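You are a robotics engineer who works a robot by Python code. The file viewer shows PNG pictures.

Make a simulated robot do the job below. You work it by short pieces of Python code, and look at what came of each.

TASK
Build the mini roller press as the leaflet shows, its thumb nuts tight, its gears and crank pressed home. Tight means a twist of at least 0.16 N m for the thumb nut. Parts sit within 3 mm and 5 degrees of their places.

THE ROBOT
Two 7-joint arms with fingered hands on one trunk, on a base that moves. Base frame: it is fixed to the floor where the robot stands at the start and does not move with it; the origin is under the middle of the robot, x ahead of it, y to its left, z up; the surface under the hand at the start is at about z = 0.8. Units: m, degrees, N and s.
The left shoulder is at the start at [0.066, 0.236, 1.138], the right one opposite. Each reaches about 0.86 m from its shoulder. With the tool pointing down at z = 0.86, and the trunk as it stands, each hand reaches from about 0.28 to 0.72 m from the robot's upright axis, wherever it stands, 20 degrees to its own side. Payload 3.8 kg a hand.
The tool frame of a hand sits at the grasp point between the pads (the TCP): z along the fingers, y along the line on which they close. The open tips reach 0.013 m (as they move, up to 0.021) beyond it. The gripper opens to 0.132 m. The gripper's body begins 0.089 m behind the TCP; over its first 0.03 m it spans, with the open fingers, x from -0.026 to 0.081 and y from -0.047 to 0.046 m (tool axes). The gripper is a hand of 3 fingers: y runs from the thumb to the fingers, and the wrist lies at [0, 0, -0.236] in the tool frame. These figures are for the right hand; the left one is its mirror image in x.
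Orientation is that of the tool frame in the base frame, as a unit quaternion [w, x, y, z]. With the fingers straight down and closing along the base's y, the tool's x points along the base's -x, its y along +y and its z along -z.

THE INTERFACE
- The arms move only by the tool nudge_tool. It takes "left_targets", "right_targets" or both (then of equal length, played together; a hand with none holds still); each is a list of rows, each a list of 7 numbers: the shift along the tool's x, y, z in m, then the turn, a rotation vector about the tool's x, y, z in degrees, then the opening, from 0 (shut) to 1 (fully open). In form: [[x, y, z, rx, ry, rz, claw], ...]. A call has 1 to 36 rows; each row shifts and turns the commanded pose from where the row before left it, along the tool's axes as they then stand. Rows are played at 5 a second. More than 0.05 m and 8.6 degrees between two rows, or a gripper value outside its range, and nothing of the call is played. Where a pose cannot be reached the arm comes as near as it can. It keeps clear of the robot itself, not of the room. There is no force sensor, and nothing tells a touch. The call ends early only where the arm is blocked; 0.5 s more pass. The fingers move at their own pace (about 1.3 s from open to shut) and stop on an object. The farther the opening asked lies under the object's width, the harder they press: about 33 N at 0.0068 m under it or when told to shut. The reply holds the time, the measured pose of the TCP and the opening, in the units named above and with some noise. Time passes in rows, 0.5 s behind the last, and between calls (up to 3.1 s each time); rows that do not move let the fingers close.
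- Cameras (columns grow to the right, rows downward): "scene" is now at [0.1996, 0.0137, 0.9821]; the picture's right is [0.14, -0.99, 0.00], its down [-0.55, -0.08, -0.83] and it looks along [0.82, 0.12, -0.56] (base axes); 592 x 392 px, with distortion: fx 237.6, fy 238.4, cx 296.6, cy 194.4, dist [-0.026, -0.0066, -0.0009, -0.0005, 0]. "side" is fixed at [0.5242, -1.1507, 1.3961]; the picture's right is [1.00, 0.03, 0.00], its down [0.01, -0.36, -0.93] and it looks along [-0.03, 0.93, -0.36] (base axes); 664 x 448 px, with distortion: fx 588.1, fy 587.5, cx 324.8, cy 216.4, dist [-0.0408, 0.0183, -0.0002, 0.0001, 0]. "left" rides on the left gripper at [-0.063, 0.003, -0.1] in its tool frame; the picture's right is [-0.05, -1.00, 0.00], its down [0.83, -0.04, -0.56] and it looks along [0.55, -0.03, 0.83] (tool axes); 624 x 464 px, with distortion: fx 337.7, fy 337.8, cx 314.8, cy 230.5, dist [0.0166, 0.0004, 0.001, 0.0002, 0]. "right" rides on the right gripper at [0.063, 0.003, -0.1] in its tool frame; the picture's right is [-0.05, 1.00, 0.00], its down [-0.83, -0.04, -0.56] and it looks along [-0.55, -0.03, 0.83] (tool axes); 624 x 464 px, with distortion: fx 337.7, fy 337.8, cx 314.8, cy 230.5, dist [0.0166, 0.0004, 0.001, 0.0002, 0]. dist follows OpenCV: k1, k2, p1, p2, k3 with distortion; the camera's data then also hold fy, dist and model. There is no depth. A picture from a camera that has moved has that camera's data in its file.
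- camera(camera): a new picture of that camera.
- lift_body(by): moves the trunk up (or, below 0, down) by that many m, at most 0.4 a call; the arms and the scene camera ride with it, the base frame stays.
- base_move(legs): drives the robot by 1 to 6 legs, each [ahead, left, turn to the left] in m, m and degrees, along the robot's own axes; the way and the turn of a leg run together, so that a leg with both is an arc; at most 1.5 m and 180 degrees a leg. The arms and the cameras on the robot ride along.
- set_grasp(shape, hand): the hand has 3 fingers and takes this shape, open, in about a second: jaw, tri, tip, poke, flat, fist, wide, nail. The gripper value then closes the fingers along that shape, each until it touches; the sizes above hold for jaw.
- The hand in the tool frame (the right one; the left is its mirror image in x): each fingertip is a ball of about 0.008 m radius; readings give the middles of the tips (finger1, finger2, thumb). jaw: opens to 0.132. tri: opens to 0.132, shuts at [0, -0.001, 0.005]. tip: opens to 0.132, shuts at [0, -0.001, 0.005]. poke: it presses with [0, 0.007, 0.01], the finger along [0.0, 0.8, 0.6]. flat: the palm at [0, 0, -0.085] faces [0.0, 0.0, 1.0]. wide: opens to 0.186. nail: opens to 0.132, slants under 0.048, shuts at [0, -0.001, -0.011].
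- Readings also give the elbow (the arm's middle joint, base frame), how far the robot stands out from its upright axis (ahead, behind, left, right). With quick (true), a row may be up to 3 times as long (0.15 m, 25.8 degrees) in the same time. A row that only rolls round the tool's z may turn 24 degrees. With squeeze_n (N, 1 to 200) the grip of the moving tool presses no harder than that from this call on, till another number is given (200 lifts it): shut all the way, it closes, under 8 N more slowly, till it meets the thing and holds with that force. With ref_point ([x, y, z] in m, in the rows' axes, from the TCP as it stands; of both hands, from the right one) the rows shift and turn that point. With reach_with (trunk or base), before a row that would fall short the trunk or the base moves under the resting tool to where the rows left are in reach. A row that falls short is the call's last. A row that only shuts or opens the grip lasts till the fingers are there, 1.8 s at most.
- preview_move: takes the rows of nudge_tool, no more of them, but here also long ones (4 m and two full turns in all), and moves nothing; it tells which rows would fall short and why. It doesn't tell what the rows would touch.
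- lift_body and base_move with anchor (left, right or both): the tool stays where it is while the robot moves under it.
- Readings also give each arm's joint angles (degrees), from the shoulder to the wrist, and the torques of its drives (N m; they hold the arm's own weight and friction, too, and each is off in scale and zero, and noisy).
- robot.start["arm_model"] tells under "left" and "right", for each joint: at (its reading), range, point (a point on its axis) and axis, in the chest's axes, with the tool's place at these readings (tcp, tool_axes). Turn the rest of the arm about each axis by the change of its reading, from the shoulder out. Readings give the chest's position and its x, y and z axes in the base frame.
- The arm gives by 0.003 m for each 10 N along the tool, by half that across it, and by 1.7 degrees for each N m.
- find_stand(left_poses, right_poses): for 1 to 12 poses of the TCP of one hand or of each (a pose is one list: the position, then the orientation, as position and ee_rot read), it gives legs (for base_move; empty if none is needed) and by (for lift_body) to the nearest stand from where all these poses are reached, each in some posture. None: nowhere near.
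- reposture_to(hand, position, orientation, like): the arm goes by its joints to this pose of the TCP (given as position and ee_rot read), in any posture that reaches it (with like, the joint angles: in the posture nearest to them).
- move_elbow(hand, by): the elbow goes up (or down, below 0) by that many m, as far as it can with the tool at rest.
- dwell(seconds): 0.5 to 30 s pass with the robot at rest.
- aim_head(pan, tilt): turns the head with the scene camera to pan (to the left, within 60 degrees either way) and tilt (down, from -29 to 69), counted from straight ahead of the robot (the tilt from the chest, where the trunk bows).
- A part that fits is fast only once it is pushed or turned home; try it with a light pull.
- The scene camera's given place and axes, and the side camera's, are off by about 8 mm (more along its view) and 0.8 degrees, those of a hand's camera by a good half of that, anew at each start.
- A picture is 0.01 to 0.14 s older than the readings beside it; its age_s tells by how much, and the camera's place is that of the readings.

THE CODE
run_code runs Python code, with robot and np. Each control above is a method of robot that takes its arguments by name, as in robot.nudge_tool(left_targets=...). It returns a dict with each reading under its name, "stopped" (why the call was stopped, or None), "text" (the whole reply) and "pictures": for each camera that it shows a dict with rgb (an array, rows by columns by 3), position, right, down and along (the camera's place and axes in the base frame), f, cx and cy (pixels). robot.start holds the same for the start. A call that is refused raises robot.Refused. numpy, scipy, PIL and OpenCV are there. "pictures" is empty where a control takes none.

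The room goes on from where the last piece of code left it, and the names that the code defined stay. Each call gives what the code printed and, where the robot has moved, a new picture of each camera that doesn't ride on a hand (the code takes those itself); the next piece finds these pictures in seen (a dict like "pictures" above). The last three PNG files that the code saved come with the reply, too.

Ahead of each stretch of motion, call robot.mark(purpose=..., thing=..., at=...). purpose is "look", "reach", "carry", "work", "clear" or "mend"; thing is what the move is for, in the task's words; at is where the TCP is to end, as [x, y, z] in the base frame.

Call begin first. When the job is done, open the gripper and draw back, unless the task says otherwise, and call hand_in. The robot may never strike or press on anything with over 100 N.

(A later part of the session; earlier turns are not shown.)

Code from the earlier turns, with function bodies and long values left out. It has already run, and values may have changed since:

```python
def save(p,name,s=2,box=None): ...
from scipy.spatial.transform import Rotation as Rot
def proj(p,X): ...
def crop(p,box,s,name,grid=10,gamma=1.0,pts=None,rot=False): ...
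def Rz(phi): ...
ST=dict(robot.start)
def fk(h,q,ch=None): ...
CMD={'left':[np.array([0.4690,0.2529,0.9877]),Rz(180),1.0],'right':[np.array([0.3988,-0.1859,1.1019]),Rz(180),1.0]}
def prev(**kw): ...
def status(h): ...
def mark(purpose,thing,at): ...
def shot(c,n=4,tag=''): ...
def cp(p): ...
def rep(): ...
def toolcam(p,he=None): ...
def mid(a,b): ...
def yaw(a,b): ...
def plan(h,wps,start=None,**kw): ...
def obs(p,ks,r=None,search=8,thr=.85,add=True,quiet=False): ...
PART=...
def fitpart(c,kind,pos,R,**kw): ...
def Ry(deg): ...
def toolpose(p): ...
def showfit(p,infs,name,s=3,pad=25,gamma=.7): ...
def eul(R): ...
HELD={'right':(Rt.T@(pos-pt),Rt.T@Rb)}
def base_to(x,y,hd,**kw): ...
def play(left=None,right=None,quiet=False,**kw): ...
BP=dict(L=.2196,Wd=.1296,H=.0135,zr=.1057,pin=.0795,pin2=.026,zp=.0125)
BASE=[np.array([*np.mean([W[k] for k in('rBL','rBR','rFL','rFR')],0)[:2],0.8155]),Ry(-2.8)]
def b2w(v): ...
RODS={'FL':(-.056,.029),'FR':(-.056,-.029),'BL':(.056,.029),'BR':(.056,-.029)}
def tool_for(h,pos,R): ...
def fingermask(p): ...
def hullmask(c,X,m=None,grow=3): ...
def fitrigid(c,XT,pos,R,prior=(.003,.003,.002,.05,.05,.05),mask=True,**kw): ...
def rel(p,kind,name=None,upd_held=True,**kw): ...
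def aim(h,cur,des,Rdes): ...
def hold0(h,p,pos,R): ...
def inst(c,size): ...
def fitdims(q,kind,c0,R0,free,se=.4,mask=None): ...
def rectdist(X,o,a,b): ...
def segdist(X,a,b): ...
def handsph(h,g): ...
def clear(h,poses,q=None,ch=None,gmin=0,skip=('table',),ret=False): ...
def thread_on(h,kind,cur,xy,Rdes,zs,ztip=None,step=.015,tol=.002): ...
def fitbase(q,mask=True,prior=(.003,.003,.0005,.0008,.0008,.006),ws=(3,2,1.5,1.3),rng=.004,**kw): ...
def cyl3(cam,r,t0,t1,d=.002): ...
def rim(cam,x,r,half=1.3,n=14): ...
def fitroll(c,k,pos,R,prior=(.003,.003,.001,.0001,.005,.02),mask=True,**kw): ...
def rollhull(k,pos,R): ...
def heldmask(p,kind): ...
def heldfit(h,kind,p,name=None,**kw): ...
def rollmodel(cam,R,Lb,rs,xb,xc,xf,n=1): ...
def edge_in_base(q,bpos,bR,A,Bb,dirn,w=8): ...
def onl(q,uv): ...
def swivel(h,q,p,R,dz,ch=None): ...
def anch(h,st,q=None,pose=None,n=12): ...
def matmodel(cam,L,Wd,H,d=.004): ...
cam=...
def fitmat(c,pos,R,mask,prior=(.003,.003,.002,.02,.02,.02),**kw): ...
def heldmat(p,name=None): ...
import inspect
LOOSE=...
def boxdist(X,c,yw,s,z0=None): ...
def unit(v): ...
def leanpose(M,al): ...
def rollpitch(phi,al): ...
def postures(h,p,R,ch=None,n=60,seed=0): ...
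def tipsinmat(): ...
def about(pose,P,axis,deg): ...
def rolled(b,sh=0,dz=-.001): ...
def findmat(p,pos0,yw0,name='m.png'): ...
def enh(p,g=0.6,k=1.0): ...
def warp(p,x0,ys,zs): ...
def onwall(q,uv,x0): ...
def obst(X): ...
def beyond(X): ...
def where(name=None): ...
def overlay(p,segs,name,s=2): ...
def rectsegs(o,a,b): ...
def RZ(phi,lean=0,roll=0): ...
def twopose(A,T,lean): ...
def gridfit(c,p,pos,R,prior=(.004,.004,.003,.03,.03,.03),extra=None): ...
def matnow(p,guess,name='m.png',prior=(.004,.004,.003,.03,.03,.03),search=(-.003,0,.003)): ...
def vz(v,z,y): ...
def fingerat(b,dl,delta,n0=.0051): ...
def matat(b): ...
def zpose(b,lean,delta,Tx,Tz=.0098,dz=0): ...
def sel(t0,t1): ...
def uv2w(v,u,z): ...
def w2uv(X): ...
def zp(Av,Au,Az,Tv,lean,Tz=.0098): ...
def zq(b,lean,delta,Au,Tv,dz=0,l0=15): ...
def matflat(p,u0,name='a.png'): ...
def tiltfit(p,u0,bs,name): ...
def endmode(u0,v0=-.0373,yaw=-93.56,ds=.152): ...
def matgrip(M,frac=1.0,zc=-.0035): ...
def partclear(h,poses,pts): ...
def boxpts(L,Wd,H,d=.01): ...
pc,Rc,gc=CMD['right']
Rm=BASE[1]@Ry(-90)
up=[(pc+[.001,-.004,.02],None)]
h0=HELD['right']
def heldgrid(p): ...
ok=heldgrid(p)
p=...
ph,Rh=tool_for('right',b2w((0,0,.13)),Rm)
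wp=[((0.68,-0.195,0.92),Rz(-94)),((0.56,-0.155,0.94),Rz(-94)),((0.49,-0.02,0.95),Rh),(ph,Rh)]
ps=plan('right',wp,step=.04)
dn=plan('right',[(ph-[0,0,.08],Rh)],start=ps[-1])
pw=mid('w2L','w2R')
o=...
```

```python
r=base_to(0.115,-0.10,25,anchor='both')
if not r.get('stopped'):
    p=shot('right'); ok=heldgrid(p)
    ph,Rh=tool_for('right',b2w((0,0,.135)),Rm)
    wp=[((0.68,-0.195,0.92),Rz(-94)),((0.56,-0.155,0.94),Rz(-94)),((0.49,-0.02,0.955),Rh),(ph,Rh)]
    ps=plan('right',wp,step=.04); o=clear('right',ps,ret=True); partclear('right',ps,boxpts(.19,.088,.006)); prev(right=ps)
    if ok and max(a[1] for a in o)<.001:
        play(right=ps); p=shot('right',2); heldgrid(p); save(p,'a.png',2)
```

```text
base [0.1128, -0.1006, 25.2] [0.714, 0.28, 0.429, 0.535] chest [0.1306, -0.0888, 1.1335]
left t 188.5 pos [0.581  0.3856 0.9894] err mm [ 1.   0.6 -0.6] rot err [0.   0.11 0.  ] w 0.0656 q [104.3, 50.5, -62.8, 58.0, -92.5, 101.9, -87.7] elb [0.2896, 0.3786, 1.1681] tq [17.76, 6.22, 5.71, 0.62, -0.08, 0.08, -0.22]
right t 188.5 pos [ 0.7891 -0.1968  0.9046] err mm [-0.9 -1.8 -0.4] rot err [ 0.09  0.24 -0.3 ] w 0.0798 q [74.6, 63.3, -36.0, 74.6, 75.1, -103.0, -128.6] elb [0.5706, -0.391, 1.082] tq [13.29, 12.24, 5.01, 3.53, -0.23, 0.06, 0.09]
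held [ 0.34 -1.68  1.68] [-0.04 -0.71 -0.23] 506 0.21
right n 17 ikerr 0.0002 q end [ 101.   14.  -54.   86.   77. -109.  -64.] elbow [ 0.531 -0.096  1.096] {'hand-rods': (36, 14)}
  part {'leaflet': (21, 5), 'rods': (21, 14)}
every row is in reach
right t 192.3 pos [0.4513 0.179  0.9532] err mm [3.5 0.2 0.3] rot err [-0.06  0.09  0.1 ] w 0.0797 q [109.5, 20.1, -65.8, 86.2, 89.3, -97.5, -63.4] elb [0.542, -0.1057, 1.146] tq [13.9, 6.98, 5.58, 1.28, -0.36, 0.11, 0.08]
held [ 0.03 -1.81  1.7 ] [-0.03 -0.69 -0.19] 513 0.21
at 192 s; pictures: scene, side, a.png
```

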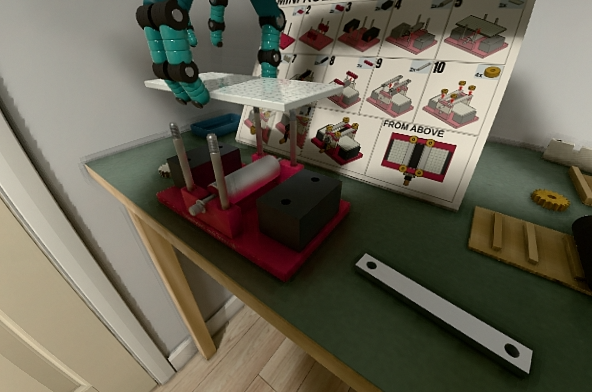

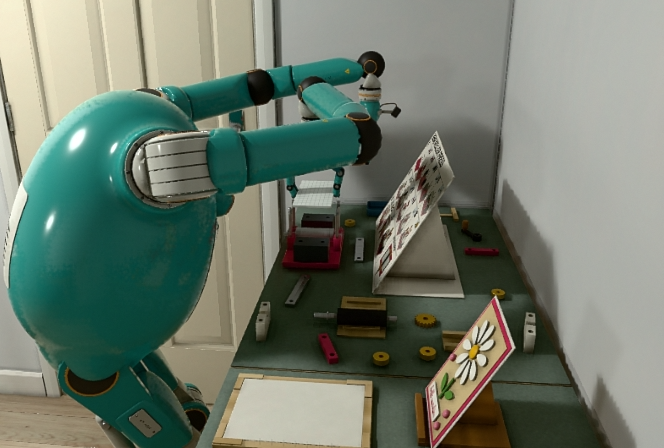

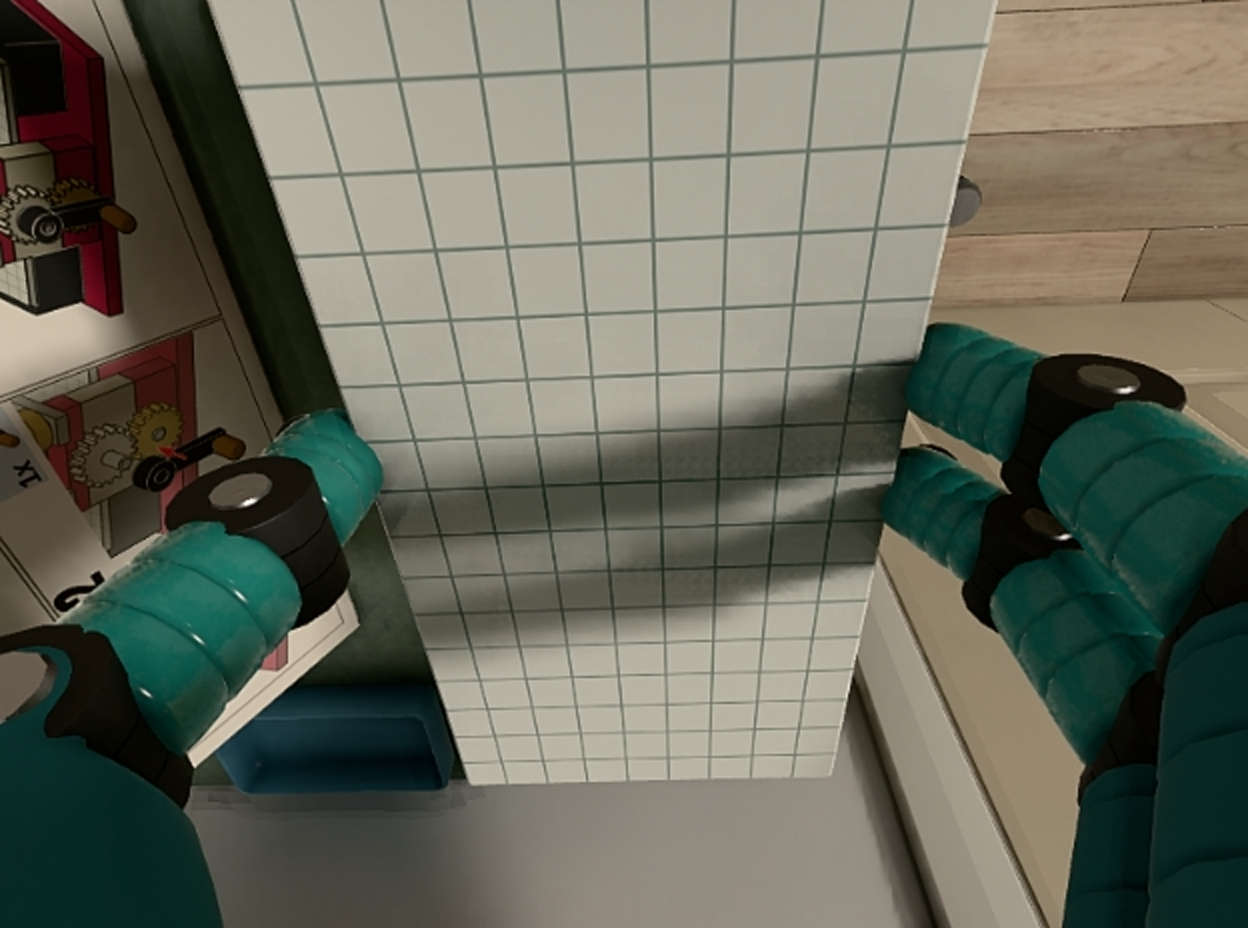

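```python
q=cp(p); pt,Rt=toolpose(p); print(pt-CMD['right'][0], BASE[1].T@(pt+Rt@HELD['right'][0]-BASE[0]))
for k_,c_ in RODS.items(): print(k_,proj(q,b2w((*c_,BP['zr']))))
crop(p,(460,75,510,125),12,'c1.png',gamma=.8,pts=[proj(q,b2w((*c_,BP['zr']))) for c_ in RODS.values()])
sc=shot('scene',4); qc=cp(sc); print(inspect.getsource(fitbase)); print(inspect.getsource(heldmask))
pos,Rb,inf=fitbase(qc,None); print(pos,eul(Rb),inf['inl'],inf['n'])
cam=(Rt@HELD['right'][1]).T@(qc['position']-pt)
mp,mR,i2=fitrigid(qc,matmodel(cam,.19,.088,.006,d=.003),pt+Rt@HELD['right'][0]+(pos-BASE[0]),Rt@HELD['right'][1],prior=(.004,.004,.002,.005,.005,.005),mask=None,ws=(5,3,2,1.3)); print('mat in press',Rb.T@(mp-pos),eul(Rb.T@mR),i2['inl'])
showfit(qc,[inf,i2],'a.png',4,pad=20)
```

```text
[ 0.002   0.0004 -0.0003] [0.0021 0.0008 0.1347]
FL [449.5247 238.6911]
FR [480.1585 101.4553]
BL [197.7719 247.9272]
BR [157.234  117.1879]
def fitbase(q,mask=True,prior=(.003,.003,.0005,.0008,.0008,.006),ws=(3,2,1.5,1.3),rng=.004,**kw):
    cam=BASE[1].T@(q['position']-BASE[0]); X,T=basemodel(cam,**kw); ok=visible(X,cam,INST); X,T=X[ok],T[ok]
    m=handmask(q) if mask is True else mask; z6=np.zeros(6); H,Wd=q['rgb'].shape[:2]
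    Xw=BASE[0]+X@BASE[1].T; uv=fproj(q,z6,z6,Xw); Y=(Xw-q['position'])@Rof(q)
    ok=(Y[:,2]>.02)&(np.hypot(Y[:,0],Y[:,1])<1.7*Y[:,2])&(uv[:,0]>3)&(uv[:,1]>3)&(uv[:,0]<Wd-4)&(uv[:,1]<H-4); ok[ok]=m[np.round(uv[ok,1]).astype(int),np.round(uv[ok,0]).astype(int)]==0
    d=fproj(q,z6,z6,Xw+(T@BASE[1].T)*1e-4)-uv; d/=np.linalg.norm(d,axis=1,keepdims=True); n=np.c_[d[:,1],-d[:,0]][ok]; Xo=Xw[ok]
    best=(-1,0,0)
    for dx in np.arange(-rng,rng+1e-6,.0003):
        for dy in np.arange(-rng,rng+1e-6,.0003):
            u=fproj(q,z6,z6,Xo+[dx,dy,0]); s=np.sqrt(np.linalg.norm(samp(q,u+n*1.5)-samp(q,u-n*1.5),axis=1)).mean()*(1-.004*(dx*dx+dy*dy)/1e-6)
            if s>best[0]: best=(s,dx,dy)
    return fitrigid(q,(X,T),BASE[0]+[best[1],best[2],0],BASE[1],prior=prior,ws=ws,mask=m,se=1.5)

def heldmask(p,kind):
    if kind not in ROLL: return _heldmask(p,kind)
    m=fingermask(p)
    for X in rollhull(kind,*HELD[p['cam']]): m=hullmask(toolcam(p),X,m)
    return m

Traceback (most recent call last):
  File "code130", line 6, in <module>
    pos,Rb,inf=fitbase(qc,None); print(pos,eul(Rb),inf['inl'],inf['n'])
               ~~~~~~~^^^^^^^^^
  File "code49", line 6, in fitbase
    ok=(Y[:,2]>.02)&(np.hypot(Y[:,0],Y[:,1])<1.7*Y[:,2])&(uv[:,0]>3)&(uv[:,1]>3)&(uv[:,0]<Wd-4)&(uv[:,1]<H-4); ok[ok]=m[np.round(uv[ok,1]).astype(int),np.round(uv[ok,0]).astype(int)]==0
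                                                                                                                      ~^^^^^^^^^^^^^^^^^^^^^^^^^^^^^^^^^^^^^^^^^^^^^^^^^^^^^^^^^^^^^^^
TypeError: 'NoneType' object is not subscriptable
at 192 s; pictures: c1.png
```

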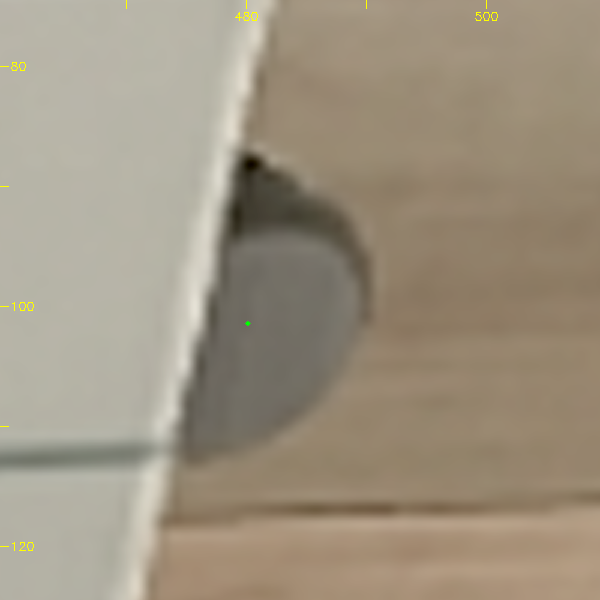

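```python
def relmat(p,name=None):
    heldgrid(p); q=cp(p); pt,Rt=toolpose(p); hp,hR=HELD['right']
    print('by pose only',np.round(BASE[1].T@(pt+Rt@hp-BASE[0])*1000,2))
    return rel(p,'mat',name,upd_held=False)
cur=(np.array([.0021,.0003,.1347]),BASE[1].T@Rt@HELD['right'][1],BASE[0],BASE[1])
pa,Ra=aim('right',cur,(0,0,.120),Ry(-90)); pb=pa-[0,0,.040]
play(right=plan('right',[(pa,Ra),(pb,Ra)],step=.012,blend=.004))
p=shot('right',2); cur=relmat(p,'a.png'); save(p,'b.png',2)
```

```text
right t 193.9 pos [0.4473 0.1789 0.8988] err mm [1.6 0.3 0.6] rot err [-0.19  0.22 -0.11] w 0.0797 q [104.6, 18.9, -69.3, 87.2, 84.4, -93.5, -63.0] elb [0.5419, -0.109, 1.1184] tq [14.35, 5.14, 5.48, 1.54, -0.26, 0.03, 0.07]
held [ 0.03 -1.81  1.71] [-0.02 -0.69 -0.18] 512 0.22
by pose only [ 0.5  -0.54 80.75]
base [0.45   0.1779 0.8168] [-2.58 -0.    0.  ] inl 0.78 n 100 | part top [-0.04 -0.03 80.14] bottom [-0.06 -0.02 74.14] [-90.15   0.08  -0.16]
at 194 s; pictures: scene, side, a.png, b.png
```

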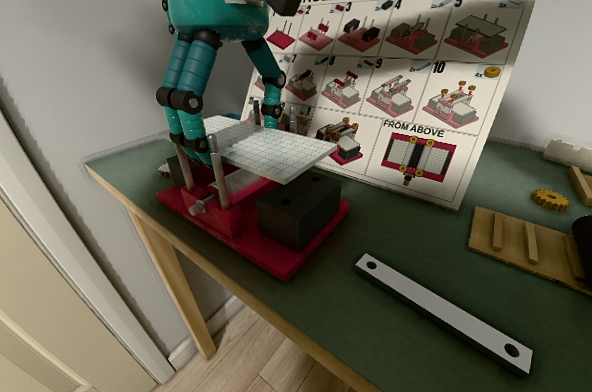

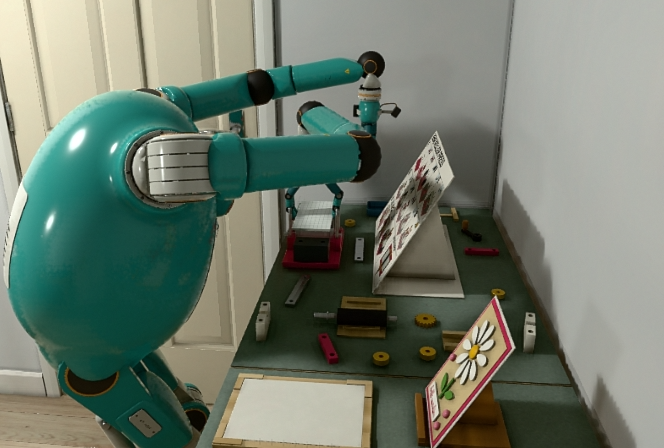

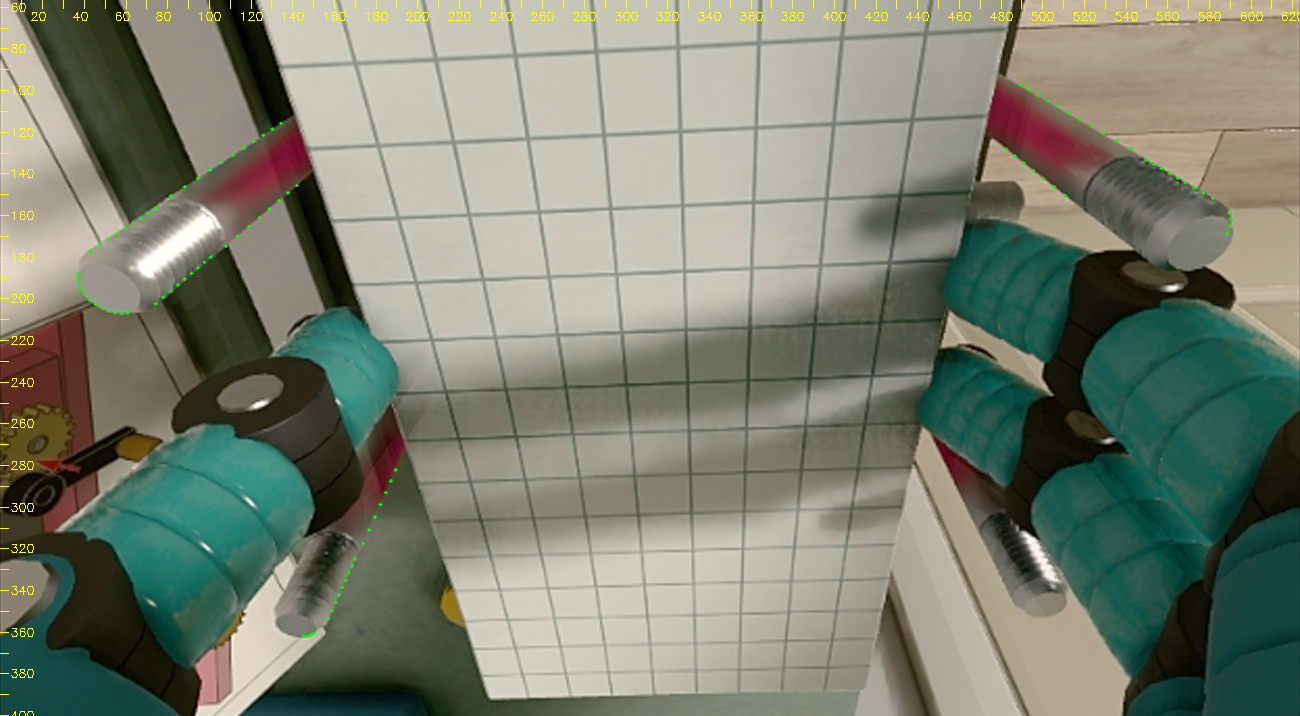

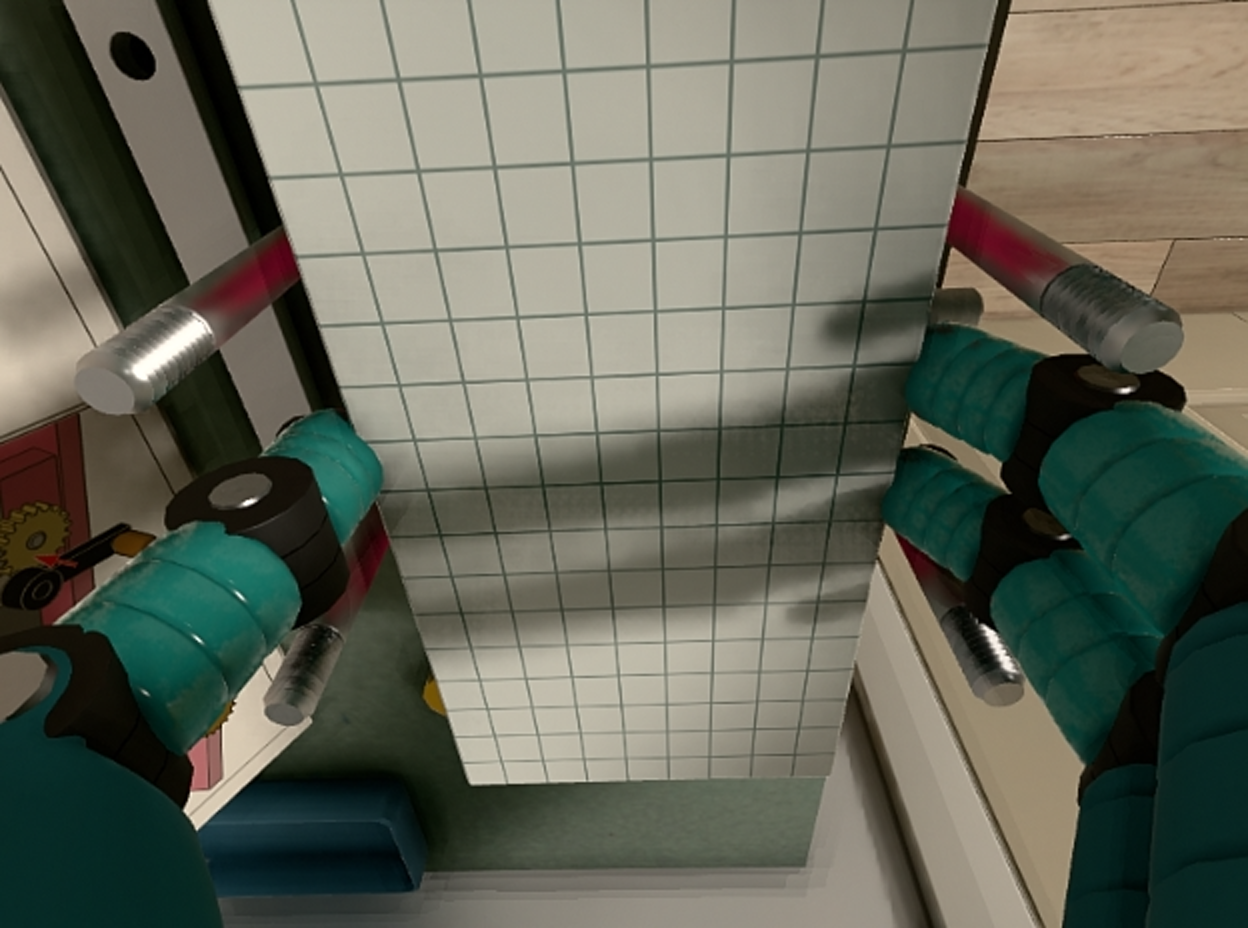

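```python
pc,Rc,gc=CMD['right']
ps=plan('right',[(pc-[0,0,.029],Rc)],step=.008); clear('right',ps,gmin=.083/.132)
play(right=ps); p=shot('right',2); cur=relmat(p); save(p,'b.png',2)
```

```text
right n 6 ikerr 0.0001 q end [102.  18. -71.  87.  82. -91. -63.] elbow [ 0.541 -0.108  1.101] {'hand-rods': (-1, 5)}
right t 195.4 pos [0.4486 0.1785 0.8687] err mm [ 2.9 -0.1 -0.5] rot err [-0.19  0.22 -0.11] w 0.0797 q [102.0, 18.2, -71.2, 86.6, 81.9, -91.3, -63.5] elb [0.5396, -0.1099, 1.1009] tq [14.03, 4.91, 5.24, 1.68, -0.33, 0.05, 0.09]
held [ 0.03 -1.81  1.71] [-0.02 -0.69 -0.18] 511 0.22
by pose only [ 0.8  -0.13 52.08]
base [0.4499 0.1783 0.8162] [-2.71  0.   -0.  ] inl 0.92 n 76 | part top [ 0.38 -0.07 52.08] bottom [ 0.36 -0.07 46.08] [-90.03   0.02  -0.21]
at 195 s; pictures: scene, side, b.png
```

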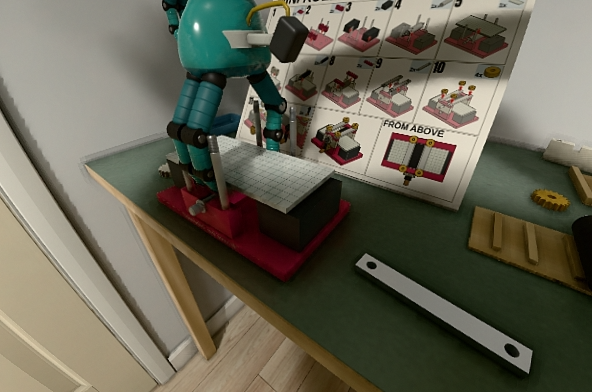

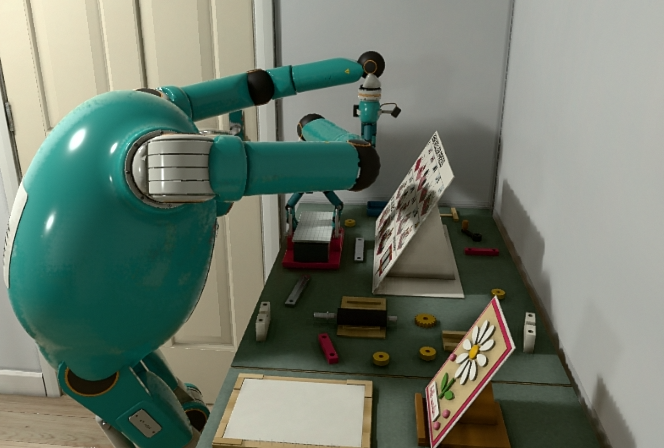

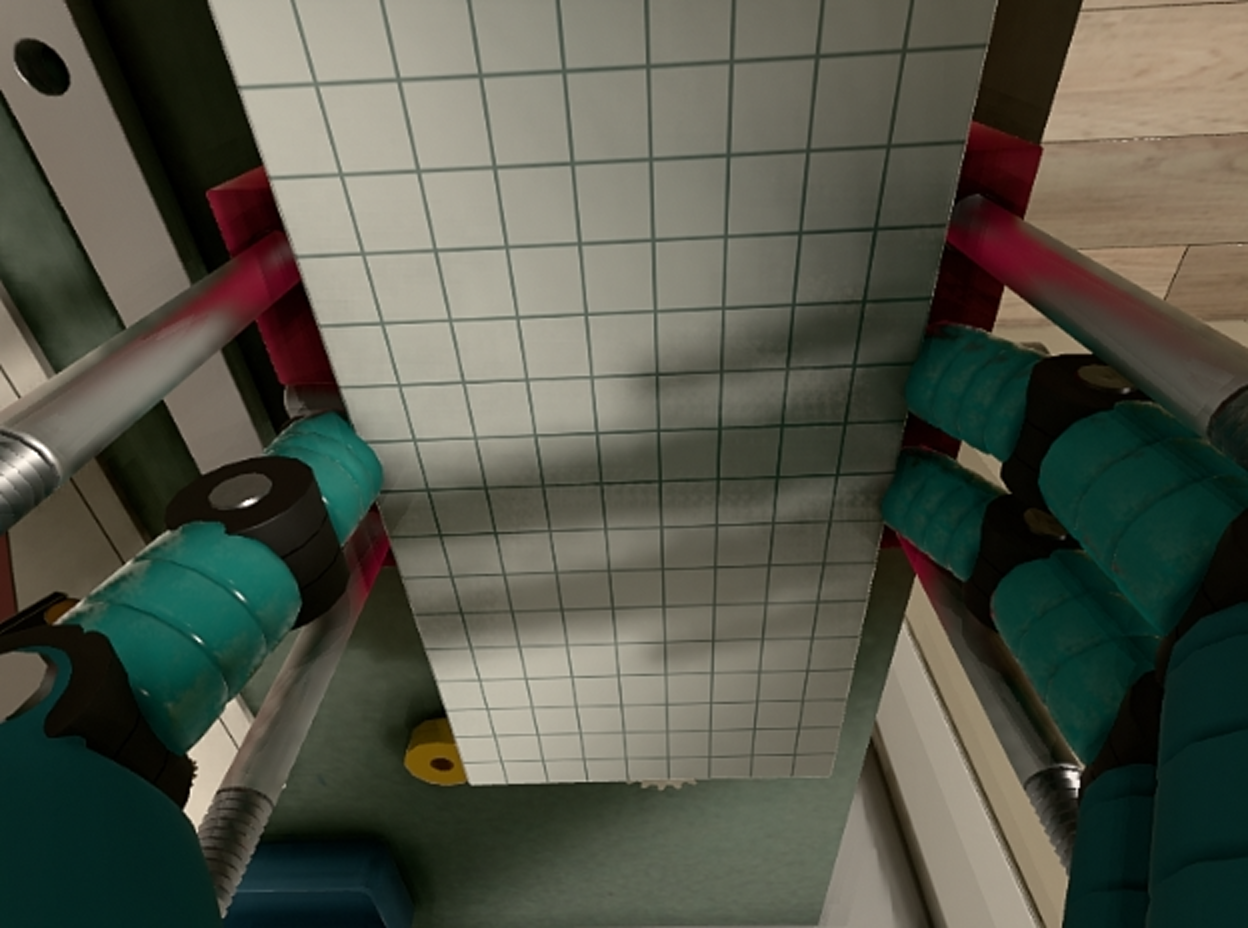

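```python
pc,Rc,gc=CMD['right']; p1=pc-[0,0,.0025]
play(right=[(pc-[0,0,.0015],Rc,0.),(p1,Rc,0.)],quiet=True)
mark('clear','mat',p1+[0,0,.075])
play(right=[(p1,Rc,.099/.132)]*2+plan('right',[(p1+[0,0,.075],Rc)],step=.02,start=(p1,Rc,.099/.132)))
p=shot('right',2); q=cp(p)
def matonpress(p,name='a.png'):
    q=cp(p); m=hullmask(q,b2w(boxpts(.088,.19,.006,.2)+[0,0,.0485]),fingermask(p)); pos,Rb,inf=fitbase(q,m)
    mp,mR,i2=gridfit(q,p,pos+Rb@[0,0,.0485],Rb@Ry(-90)); print('base',pos,eul(Rb),inf['inl'],inf['n'],'mat top in press',np.round(Rb.T@(mp-pos)*1000,2),eul(Rb.T@mR),i2['n'],i2['med'])
    C=mp+np.array([[sx*.095,sy*.044,0] for sx in(-1,1) for sy in(-1,1)])@mR.T
    if name: overlay(p,[(C[0],C[1]),(C[1],C[3]),(C[3],C[2]),(C[2],C[0])],name)
matonpress(p)
```

```text
right t 198.9 pos [0.4481 0.1792 0.9412] err mm [ 2.4  0.6 -0.5] rot err [-0.19  0.22 -0.11] w 0.0993 q [108.0, 19.8, -66.4, 86.9, 88.0, -96.6, -63.0] elb [0.542, -0.1044, 1.1392] tq [14.18, 5.79, 5.08, 0.52, -0.17, -0.03, 0.02]
base [0.4503 0.1778 0.8166] [-2.74  0.   -0.01] 0.8085106382978723 282 mat top in press [ 0.44 -0.07 47.84] [-89.96  -0.13   0.07] 506 0.20269138491634012
at 199 s; pictures: scene, side, a.png
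```

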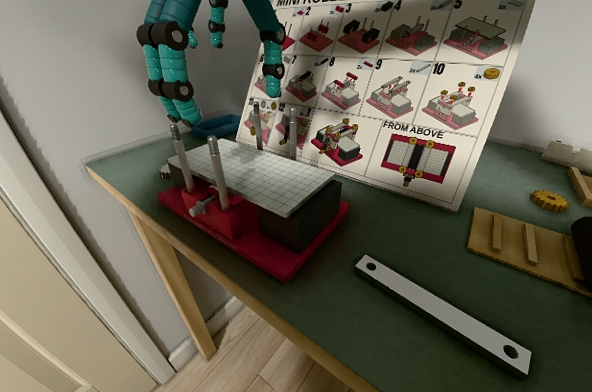

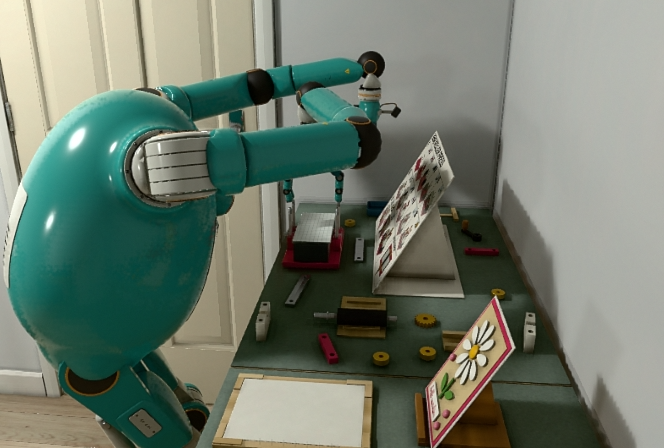

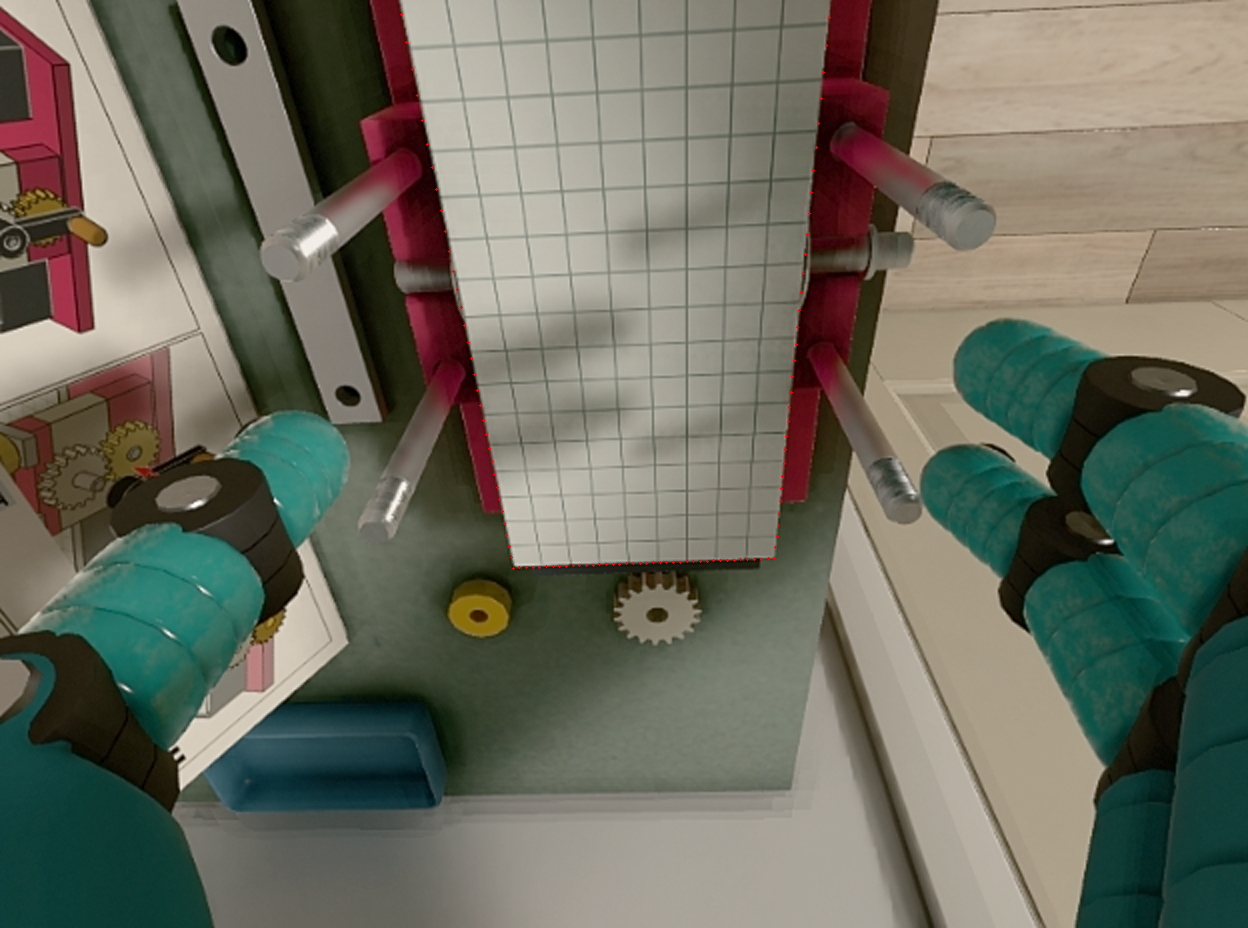

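```python
print(PART['white'],PART['cap'],PART['strap'])
inst((0,0,.045),(.088,.19,.006))
pw=mid('w2L','w2R'); yw=yaw('w2L','w2R'); print(yw)
def endR(yw,lean=0):
    R=Rz(yw-90); return Rot.from_rotvec(R[:,1]*np.radians(-lean)).as_matrix()@R
Rw=endR(-105.9,5); print(Rw[:,2])
hov=pw+[-.003,0,.022]
wp=[((0.485,-0.02,0.945),Rz(-115),.094),((0.57,-0.16,0.93),Rz(-145)),((0.74,-0.205,0.90),Rz(-180)),(hov+[-.02,0,.01],Rw),(hov,Rw)]
ps=plan('right',wp); o=clear('right',ps+plan('right',[(pw-[0,0,.005],Rw)],start=ps[-1]),ret=True); print(len(ps))
```

```text
{'L': 0.0796, 'Wd': 0.016, 'H': 0.0385, 'hs': 0.058, 'hr': 0.00467, 'groove': 0.012} {'L': 0.0796, 'Wd': 0.016, 'H': 0.012, 'hs': 0.058, 'hr': 0.00467} {'L': 0.13, 'Wd': 0.02, 'H': 0.008, 'hs': 0.112, 'hr': 0.00465}
-105.90981830654931
[ 0.0838 -0.0239 -0.9962]
right n 20 ikerr 0.0000 q end [ 83.  62. -62.  54.  82. -81. -38.] elbow [ 0.583 -0.363  1.1  ] {'hand-backwall': (11, 19), 'hand-rods': (3, 0), 'hand-w2': (7, 19), 'hand-chan': (18, 19), 'arm-backwall': (29, 19)}
19
at 199 s; pictures: none, as the robot has not moved
```

```python
pc,Rc,gc=CMD['right']
ps=plan('right',[(pc+[.006,-.04,.014],Rz(-97),.094)]+wp); clear('right',ps)
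mark('reach','white block',pw-[0,0,.005])
play(right=ps); p=shot('right',2); q=cp(p)
d=obs(p,['w2L','w2R'],add=False)
PP=fitpart(q,'white',(d['w2L']+d['w2R'])/2 if len(d)==2 else pw,Ry(yw),prior=(.003,.003,.001,.002,.002,.05),mask=fingermask(p)); print(PP[0],eul(PP[1]),PP[2]['inl']); showfit(q,[PP[2]],'a.png',3,pad=80)
```

```text
right n 19 ikerr 0.0000 q end [ 85.  64. -61.  57.  82. -84. -37.] elbow [ 0.583 -0.37   1.112] {'hand-backwall': (14, 18), 'hand-rods': (10, 0), 'hand-w2': (14, 18), 'hand-chan': (27, 17), 'arm-backwall': (32, 18)}
right t 203.2 pos [ 0.8581 -0.2248  0.859 ] err mm [-0.8 -2.5 -2. ] rot err [-0.06  0.38  0.02] w 0.0935 q [85.2, 63.8, -61.1, 56.4, 82.7, -84.5, -37.9] elb [0.5807, -0.3699, 1.111] tq [13.45, 11.38, 4.03, 1.26, -0.38, 0.16, 0.12]
116 w2L dpx [ 1.1 -2.5] dmm [-1.   0.6] r 4.60 inl 1.00
116 w2R dpx [ 1.1 -2.3] dmm [-0.8  0.9] r 4.59 inl 1.00
[ 0.8615 -0.2217  0.8383] [-105.86   -0.      0.1 ] 0.863849765258216
at 203 s; pictures: scene, side, a.png
```

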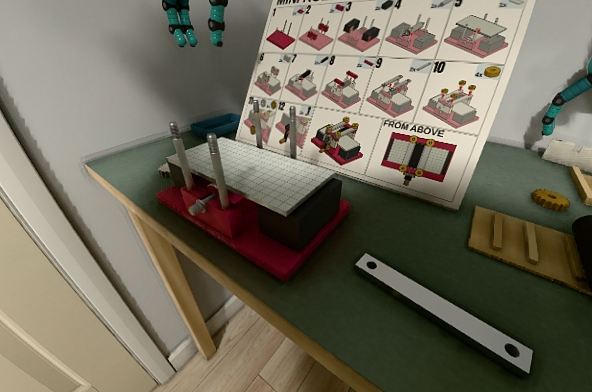

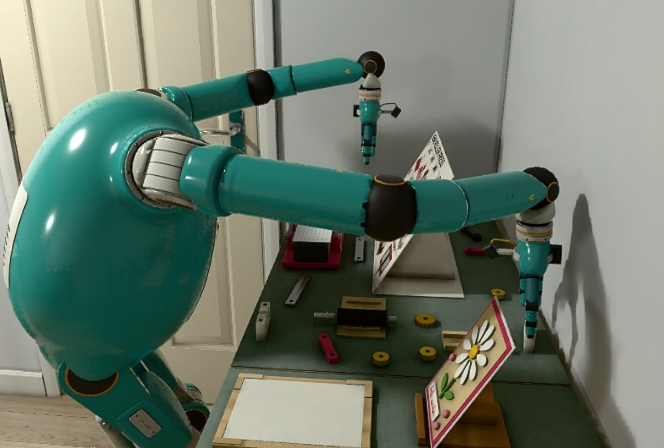

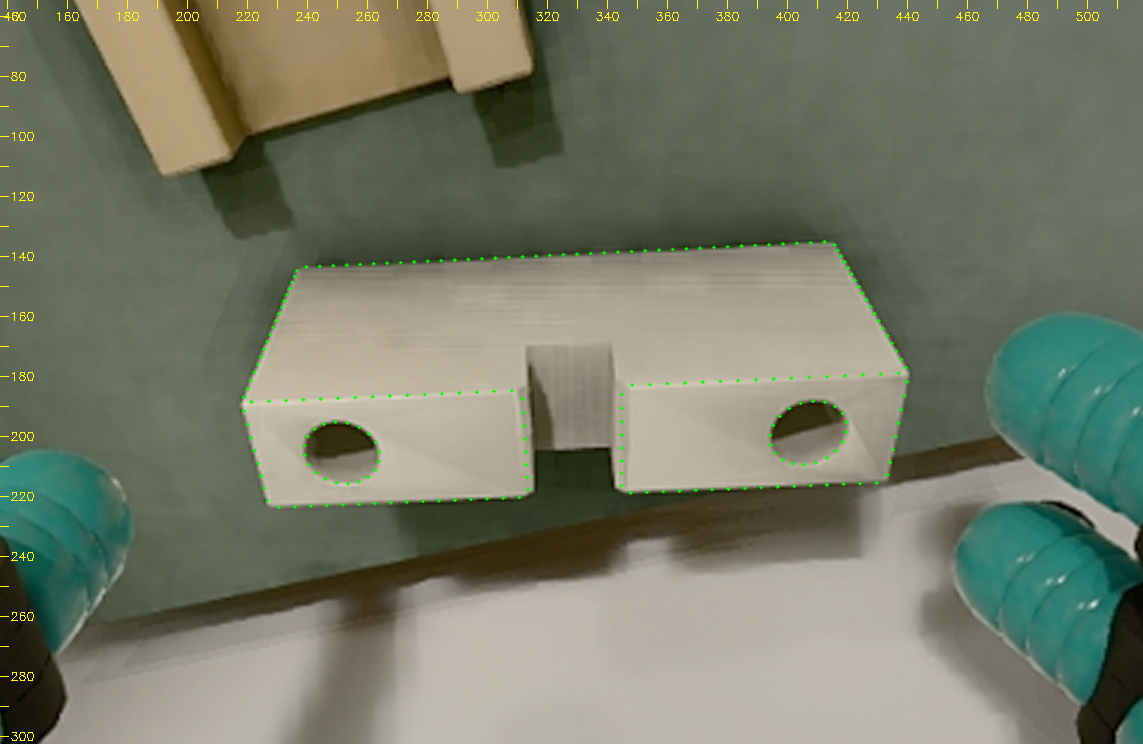

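```python
def goto_rel(h,p,pos_tool,R_tool):
    """commanded pose that puts the real tool at (pos_tool,R_tool), from the picture p"""
    pt,Rt=toolpose(p); return CMD[h][0]+(pos_tool-pt),R_tool@Rt.T@CMD[h][1]
def heldshow(h,kind,p,name=None,**kw):
    c=toolcam(p); pos,R,inf=fitpart(c,kind,*HELD[h],**kw); HELD[h]=(pos,R); pt,Rt=toolpose(p)
    print('held',np.round(pos*1000,2),'world',eul(Rt@R),'inl %.2f'%inf['inl'],'tips in part',np.round((np.array(ST[h+'_fingertips'])-pos)@R*1000,1).tolist())
    if name: showfit(c,[inf],name,3,pad=60)
    return inf
Rw=endR(eul(PP[1])[0],5)
tg,Rg=goto_rel('right',p,PP[0]-[0,0,.010]-Rw[:,2]*.0046,Rw)
ps=plan('right',[(tg+[0,0,.012],Rg),(tg,Rg)],step=.012,blend=.004)
play(right=ps); p=shot('right'); hold0('right',p,PP[0],PP[1]); heldshow('right','white',p,mask=fingermask(p))
play(right=[(tg,Rg,0.)]*3,squeeze_n=14); p=shot('right'); inf=heldshow('right','white',p,'a.png',mask=fingermask(p))
```

```text
right t 204.5 pos [ 0.8616 -0.2211  0.8342] err mm [-0.3 -1.6 -1.3] rot err [ 0.26  0.17 -0.6 ] w 0.0935 q [83.4, 61.8, -61.0, 54.4, 81.8, -81.8, -38.0] elb [0.5821, -0.3642, 1.0955] tq [13.36, 10.21, 3.87, 0.67, -0.3, 0.14, 0.08]
held [-0.67 -0.2  -4.1 ] world [-105.73    0.03    0.59] inl 0.88 tips in part [[-54.5, -11.4, -9.5], [-55.8, 12.5, -9.5], [55.2, -0.5, -7.9]]
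right t 206.4 pos [ 0.8615 -0.2209  0.8342] err mm [-0.4 -1.4 -1.3] rot err [ 0.26  0.17 -0.6 ] w 0.0657 q [83.4, 61.8, -61.0, 54.3, 81.8, -81.8, -38.1] elb [0.5821, -0.3642, 1.0955] tq [13.44, 11.35, 4.09, 1.34, -0.27, 0.14, 0.1]
held [-1.3   2.25 -3.12] world [-105.15   -0.09    1.92] inl 0.77 tips in part [[-39.2, -11.8, -9.3], [-34.7, 12.0, -7.5], [45.6, -1.6, -7.5]]
at 206 s; pictures: scene, side, a.png
```

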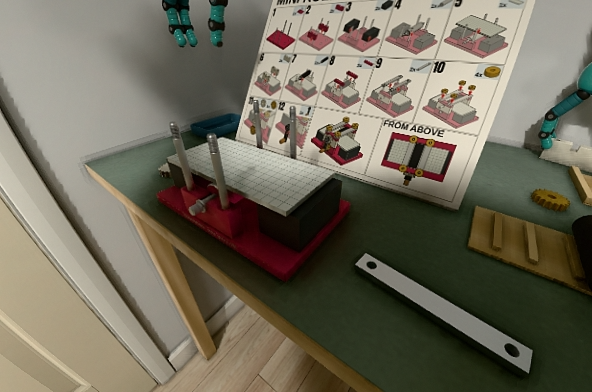

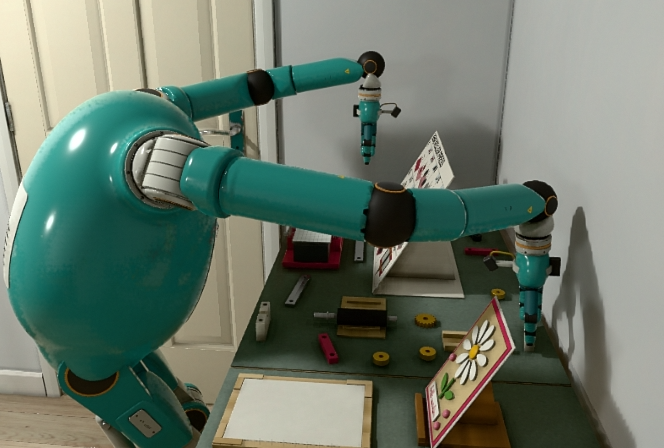

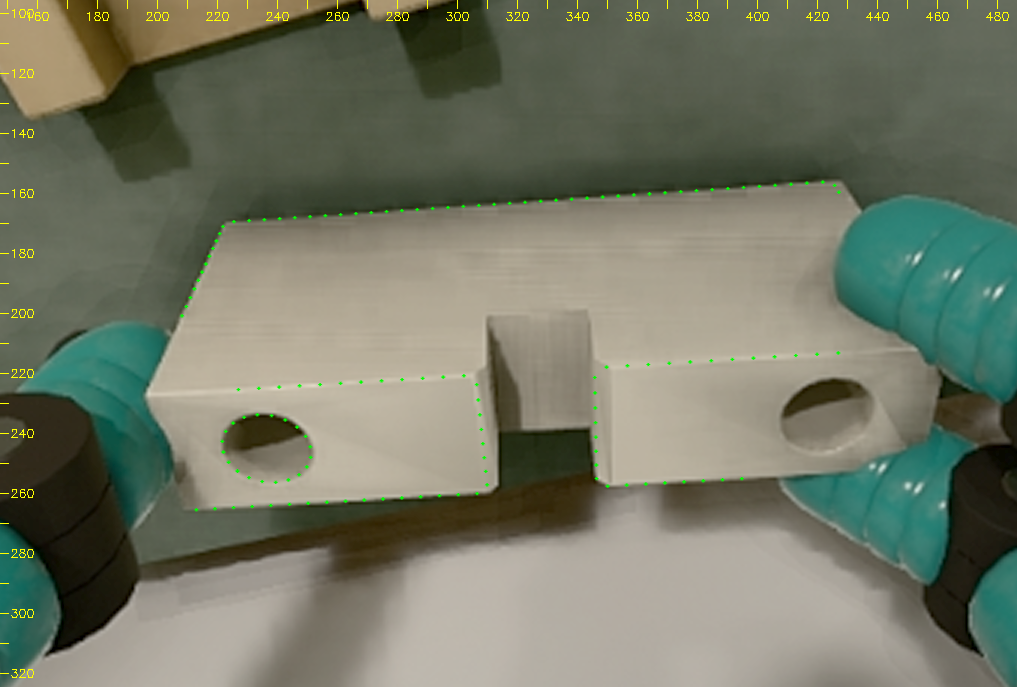

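```python
g=.060/.132
mark('carry','white block',b2w((-.056,0,.0705-.005)))
play(right=[(tg,Rg,g),(tg+[0,0,.004],Rg,g),(tg+[-.001,0,.010],Rg,g),(tg+[-.002,0,.014],Rg,g)]); p=shot('right'); inf=heldshow('right','white',p,'a.png',mask=fingermask(p)); print(ST['right_fingertips'])
```

```text
right t 207.7 pos [ 0.861  -0.221   0.8488] err mm [ 1.1 -1.5 -0.7] rot err [ 0.26  0.17 -0.6 ] w 0.065 q [84.3, 62.8, -60.6, 55.7, 81.9, -83.3, -37.5] elb [0.5812, -0.3654, 1.1055] tq [14.07, 10.55, 4.21, 0.85, -0.21, 0.09, 0.1]
held [-1.83  2.59 -2.39] world [-105.38   -0.45    1.9 ] inl 0.86 tips in part [[-39.3, -12.4, -7.8], [-34.4, 11.4, -6.6], [45.9, -2.1, -7.1]]
[[0.0117, 0.0416, 0.0051], [-0.0122, 0.0371, 0.0052], [-0.0002, -0.0434, 0.0041]]
at 208 s; pictures: scene, side, a.png
```

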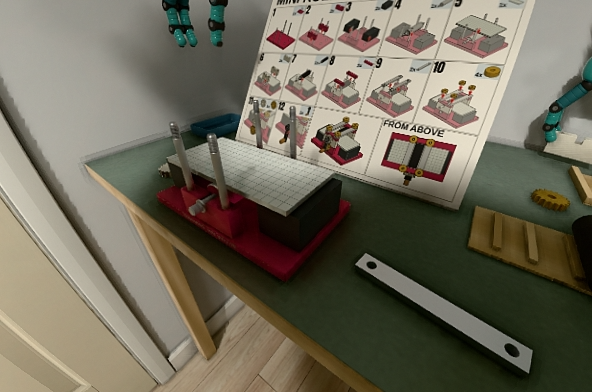

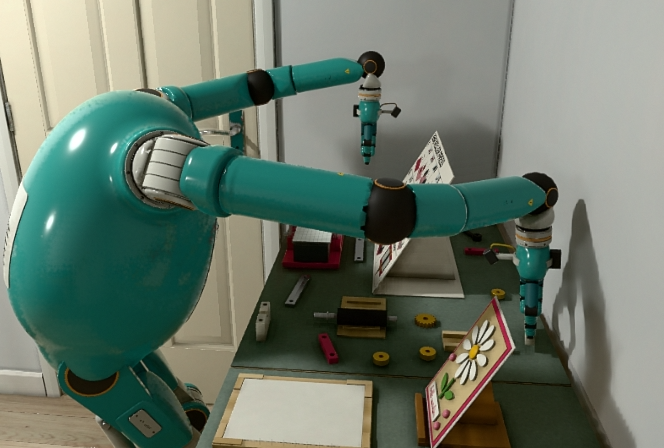

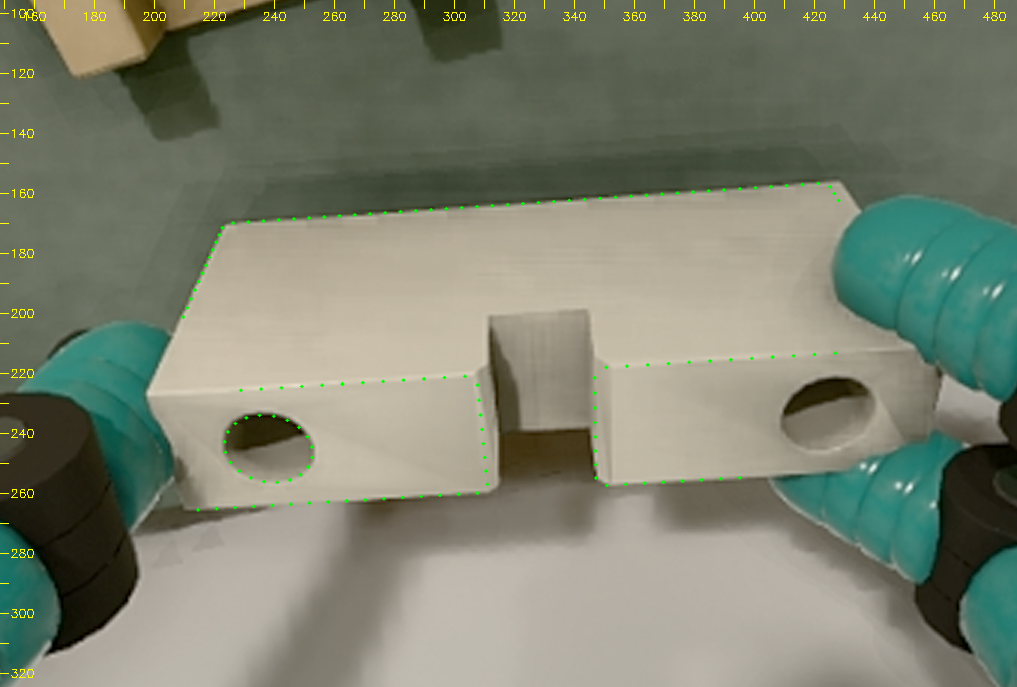

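```python
import inspect
p=shot('right'); status('right'); print(CMD['right'], HELD['right'])
i=heldshow('right','white',p,'a.png',mask=fingermask(p))
save(p['rgb'],'b.png') if False else None
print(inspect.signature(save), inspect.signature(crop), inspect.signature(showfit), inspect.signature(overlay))
from PIL import Image
Image.fromarray(p['rgb'].astype(np.uint8)).resize((1248,928),Image.LANCZOS).save('b.png')
s=shot('scene'); Image.fromarray(s['rgb'].astype(np.uint8)).resize((1184,784),Image.LANCZOS).save('c.png')
```

```text
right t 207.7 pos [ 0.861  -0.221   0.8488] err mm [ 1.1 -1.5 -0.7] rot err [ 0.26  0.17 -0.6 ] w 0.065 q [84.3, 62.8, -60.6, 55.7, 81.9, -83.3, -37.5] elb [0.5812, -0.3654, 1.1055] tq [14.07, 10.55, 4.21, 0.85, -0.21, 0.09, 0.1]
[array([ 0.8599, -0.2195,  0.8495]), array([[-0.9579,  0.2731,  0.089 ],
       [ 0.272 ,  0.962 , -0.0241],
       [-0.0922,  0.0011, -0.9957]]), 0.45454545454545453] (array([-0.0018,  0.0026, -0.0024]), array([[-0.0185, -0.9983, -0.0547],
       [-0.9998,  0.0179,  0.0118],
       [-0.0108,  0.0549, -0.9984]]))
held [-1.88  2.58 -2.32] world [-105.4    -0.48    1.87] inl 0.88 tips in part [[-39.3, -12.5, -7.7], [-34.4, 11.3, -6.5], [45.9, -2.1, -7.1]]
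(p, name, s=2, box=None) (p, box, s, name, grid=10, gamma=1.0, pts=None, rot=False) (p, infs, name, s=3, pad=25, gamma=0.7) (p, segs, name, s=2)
at 208 s; pictures: a.png, b.png, c.png
```

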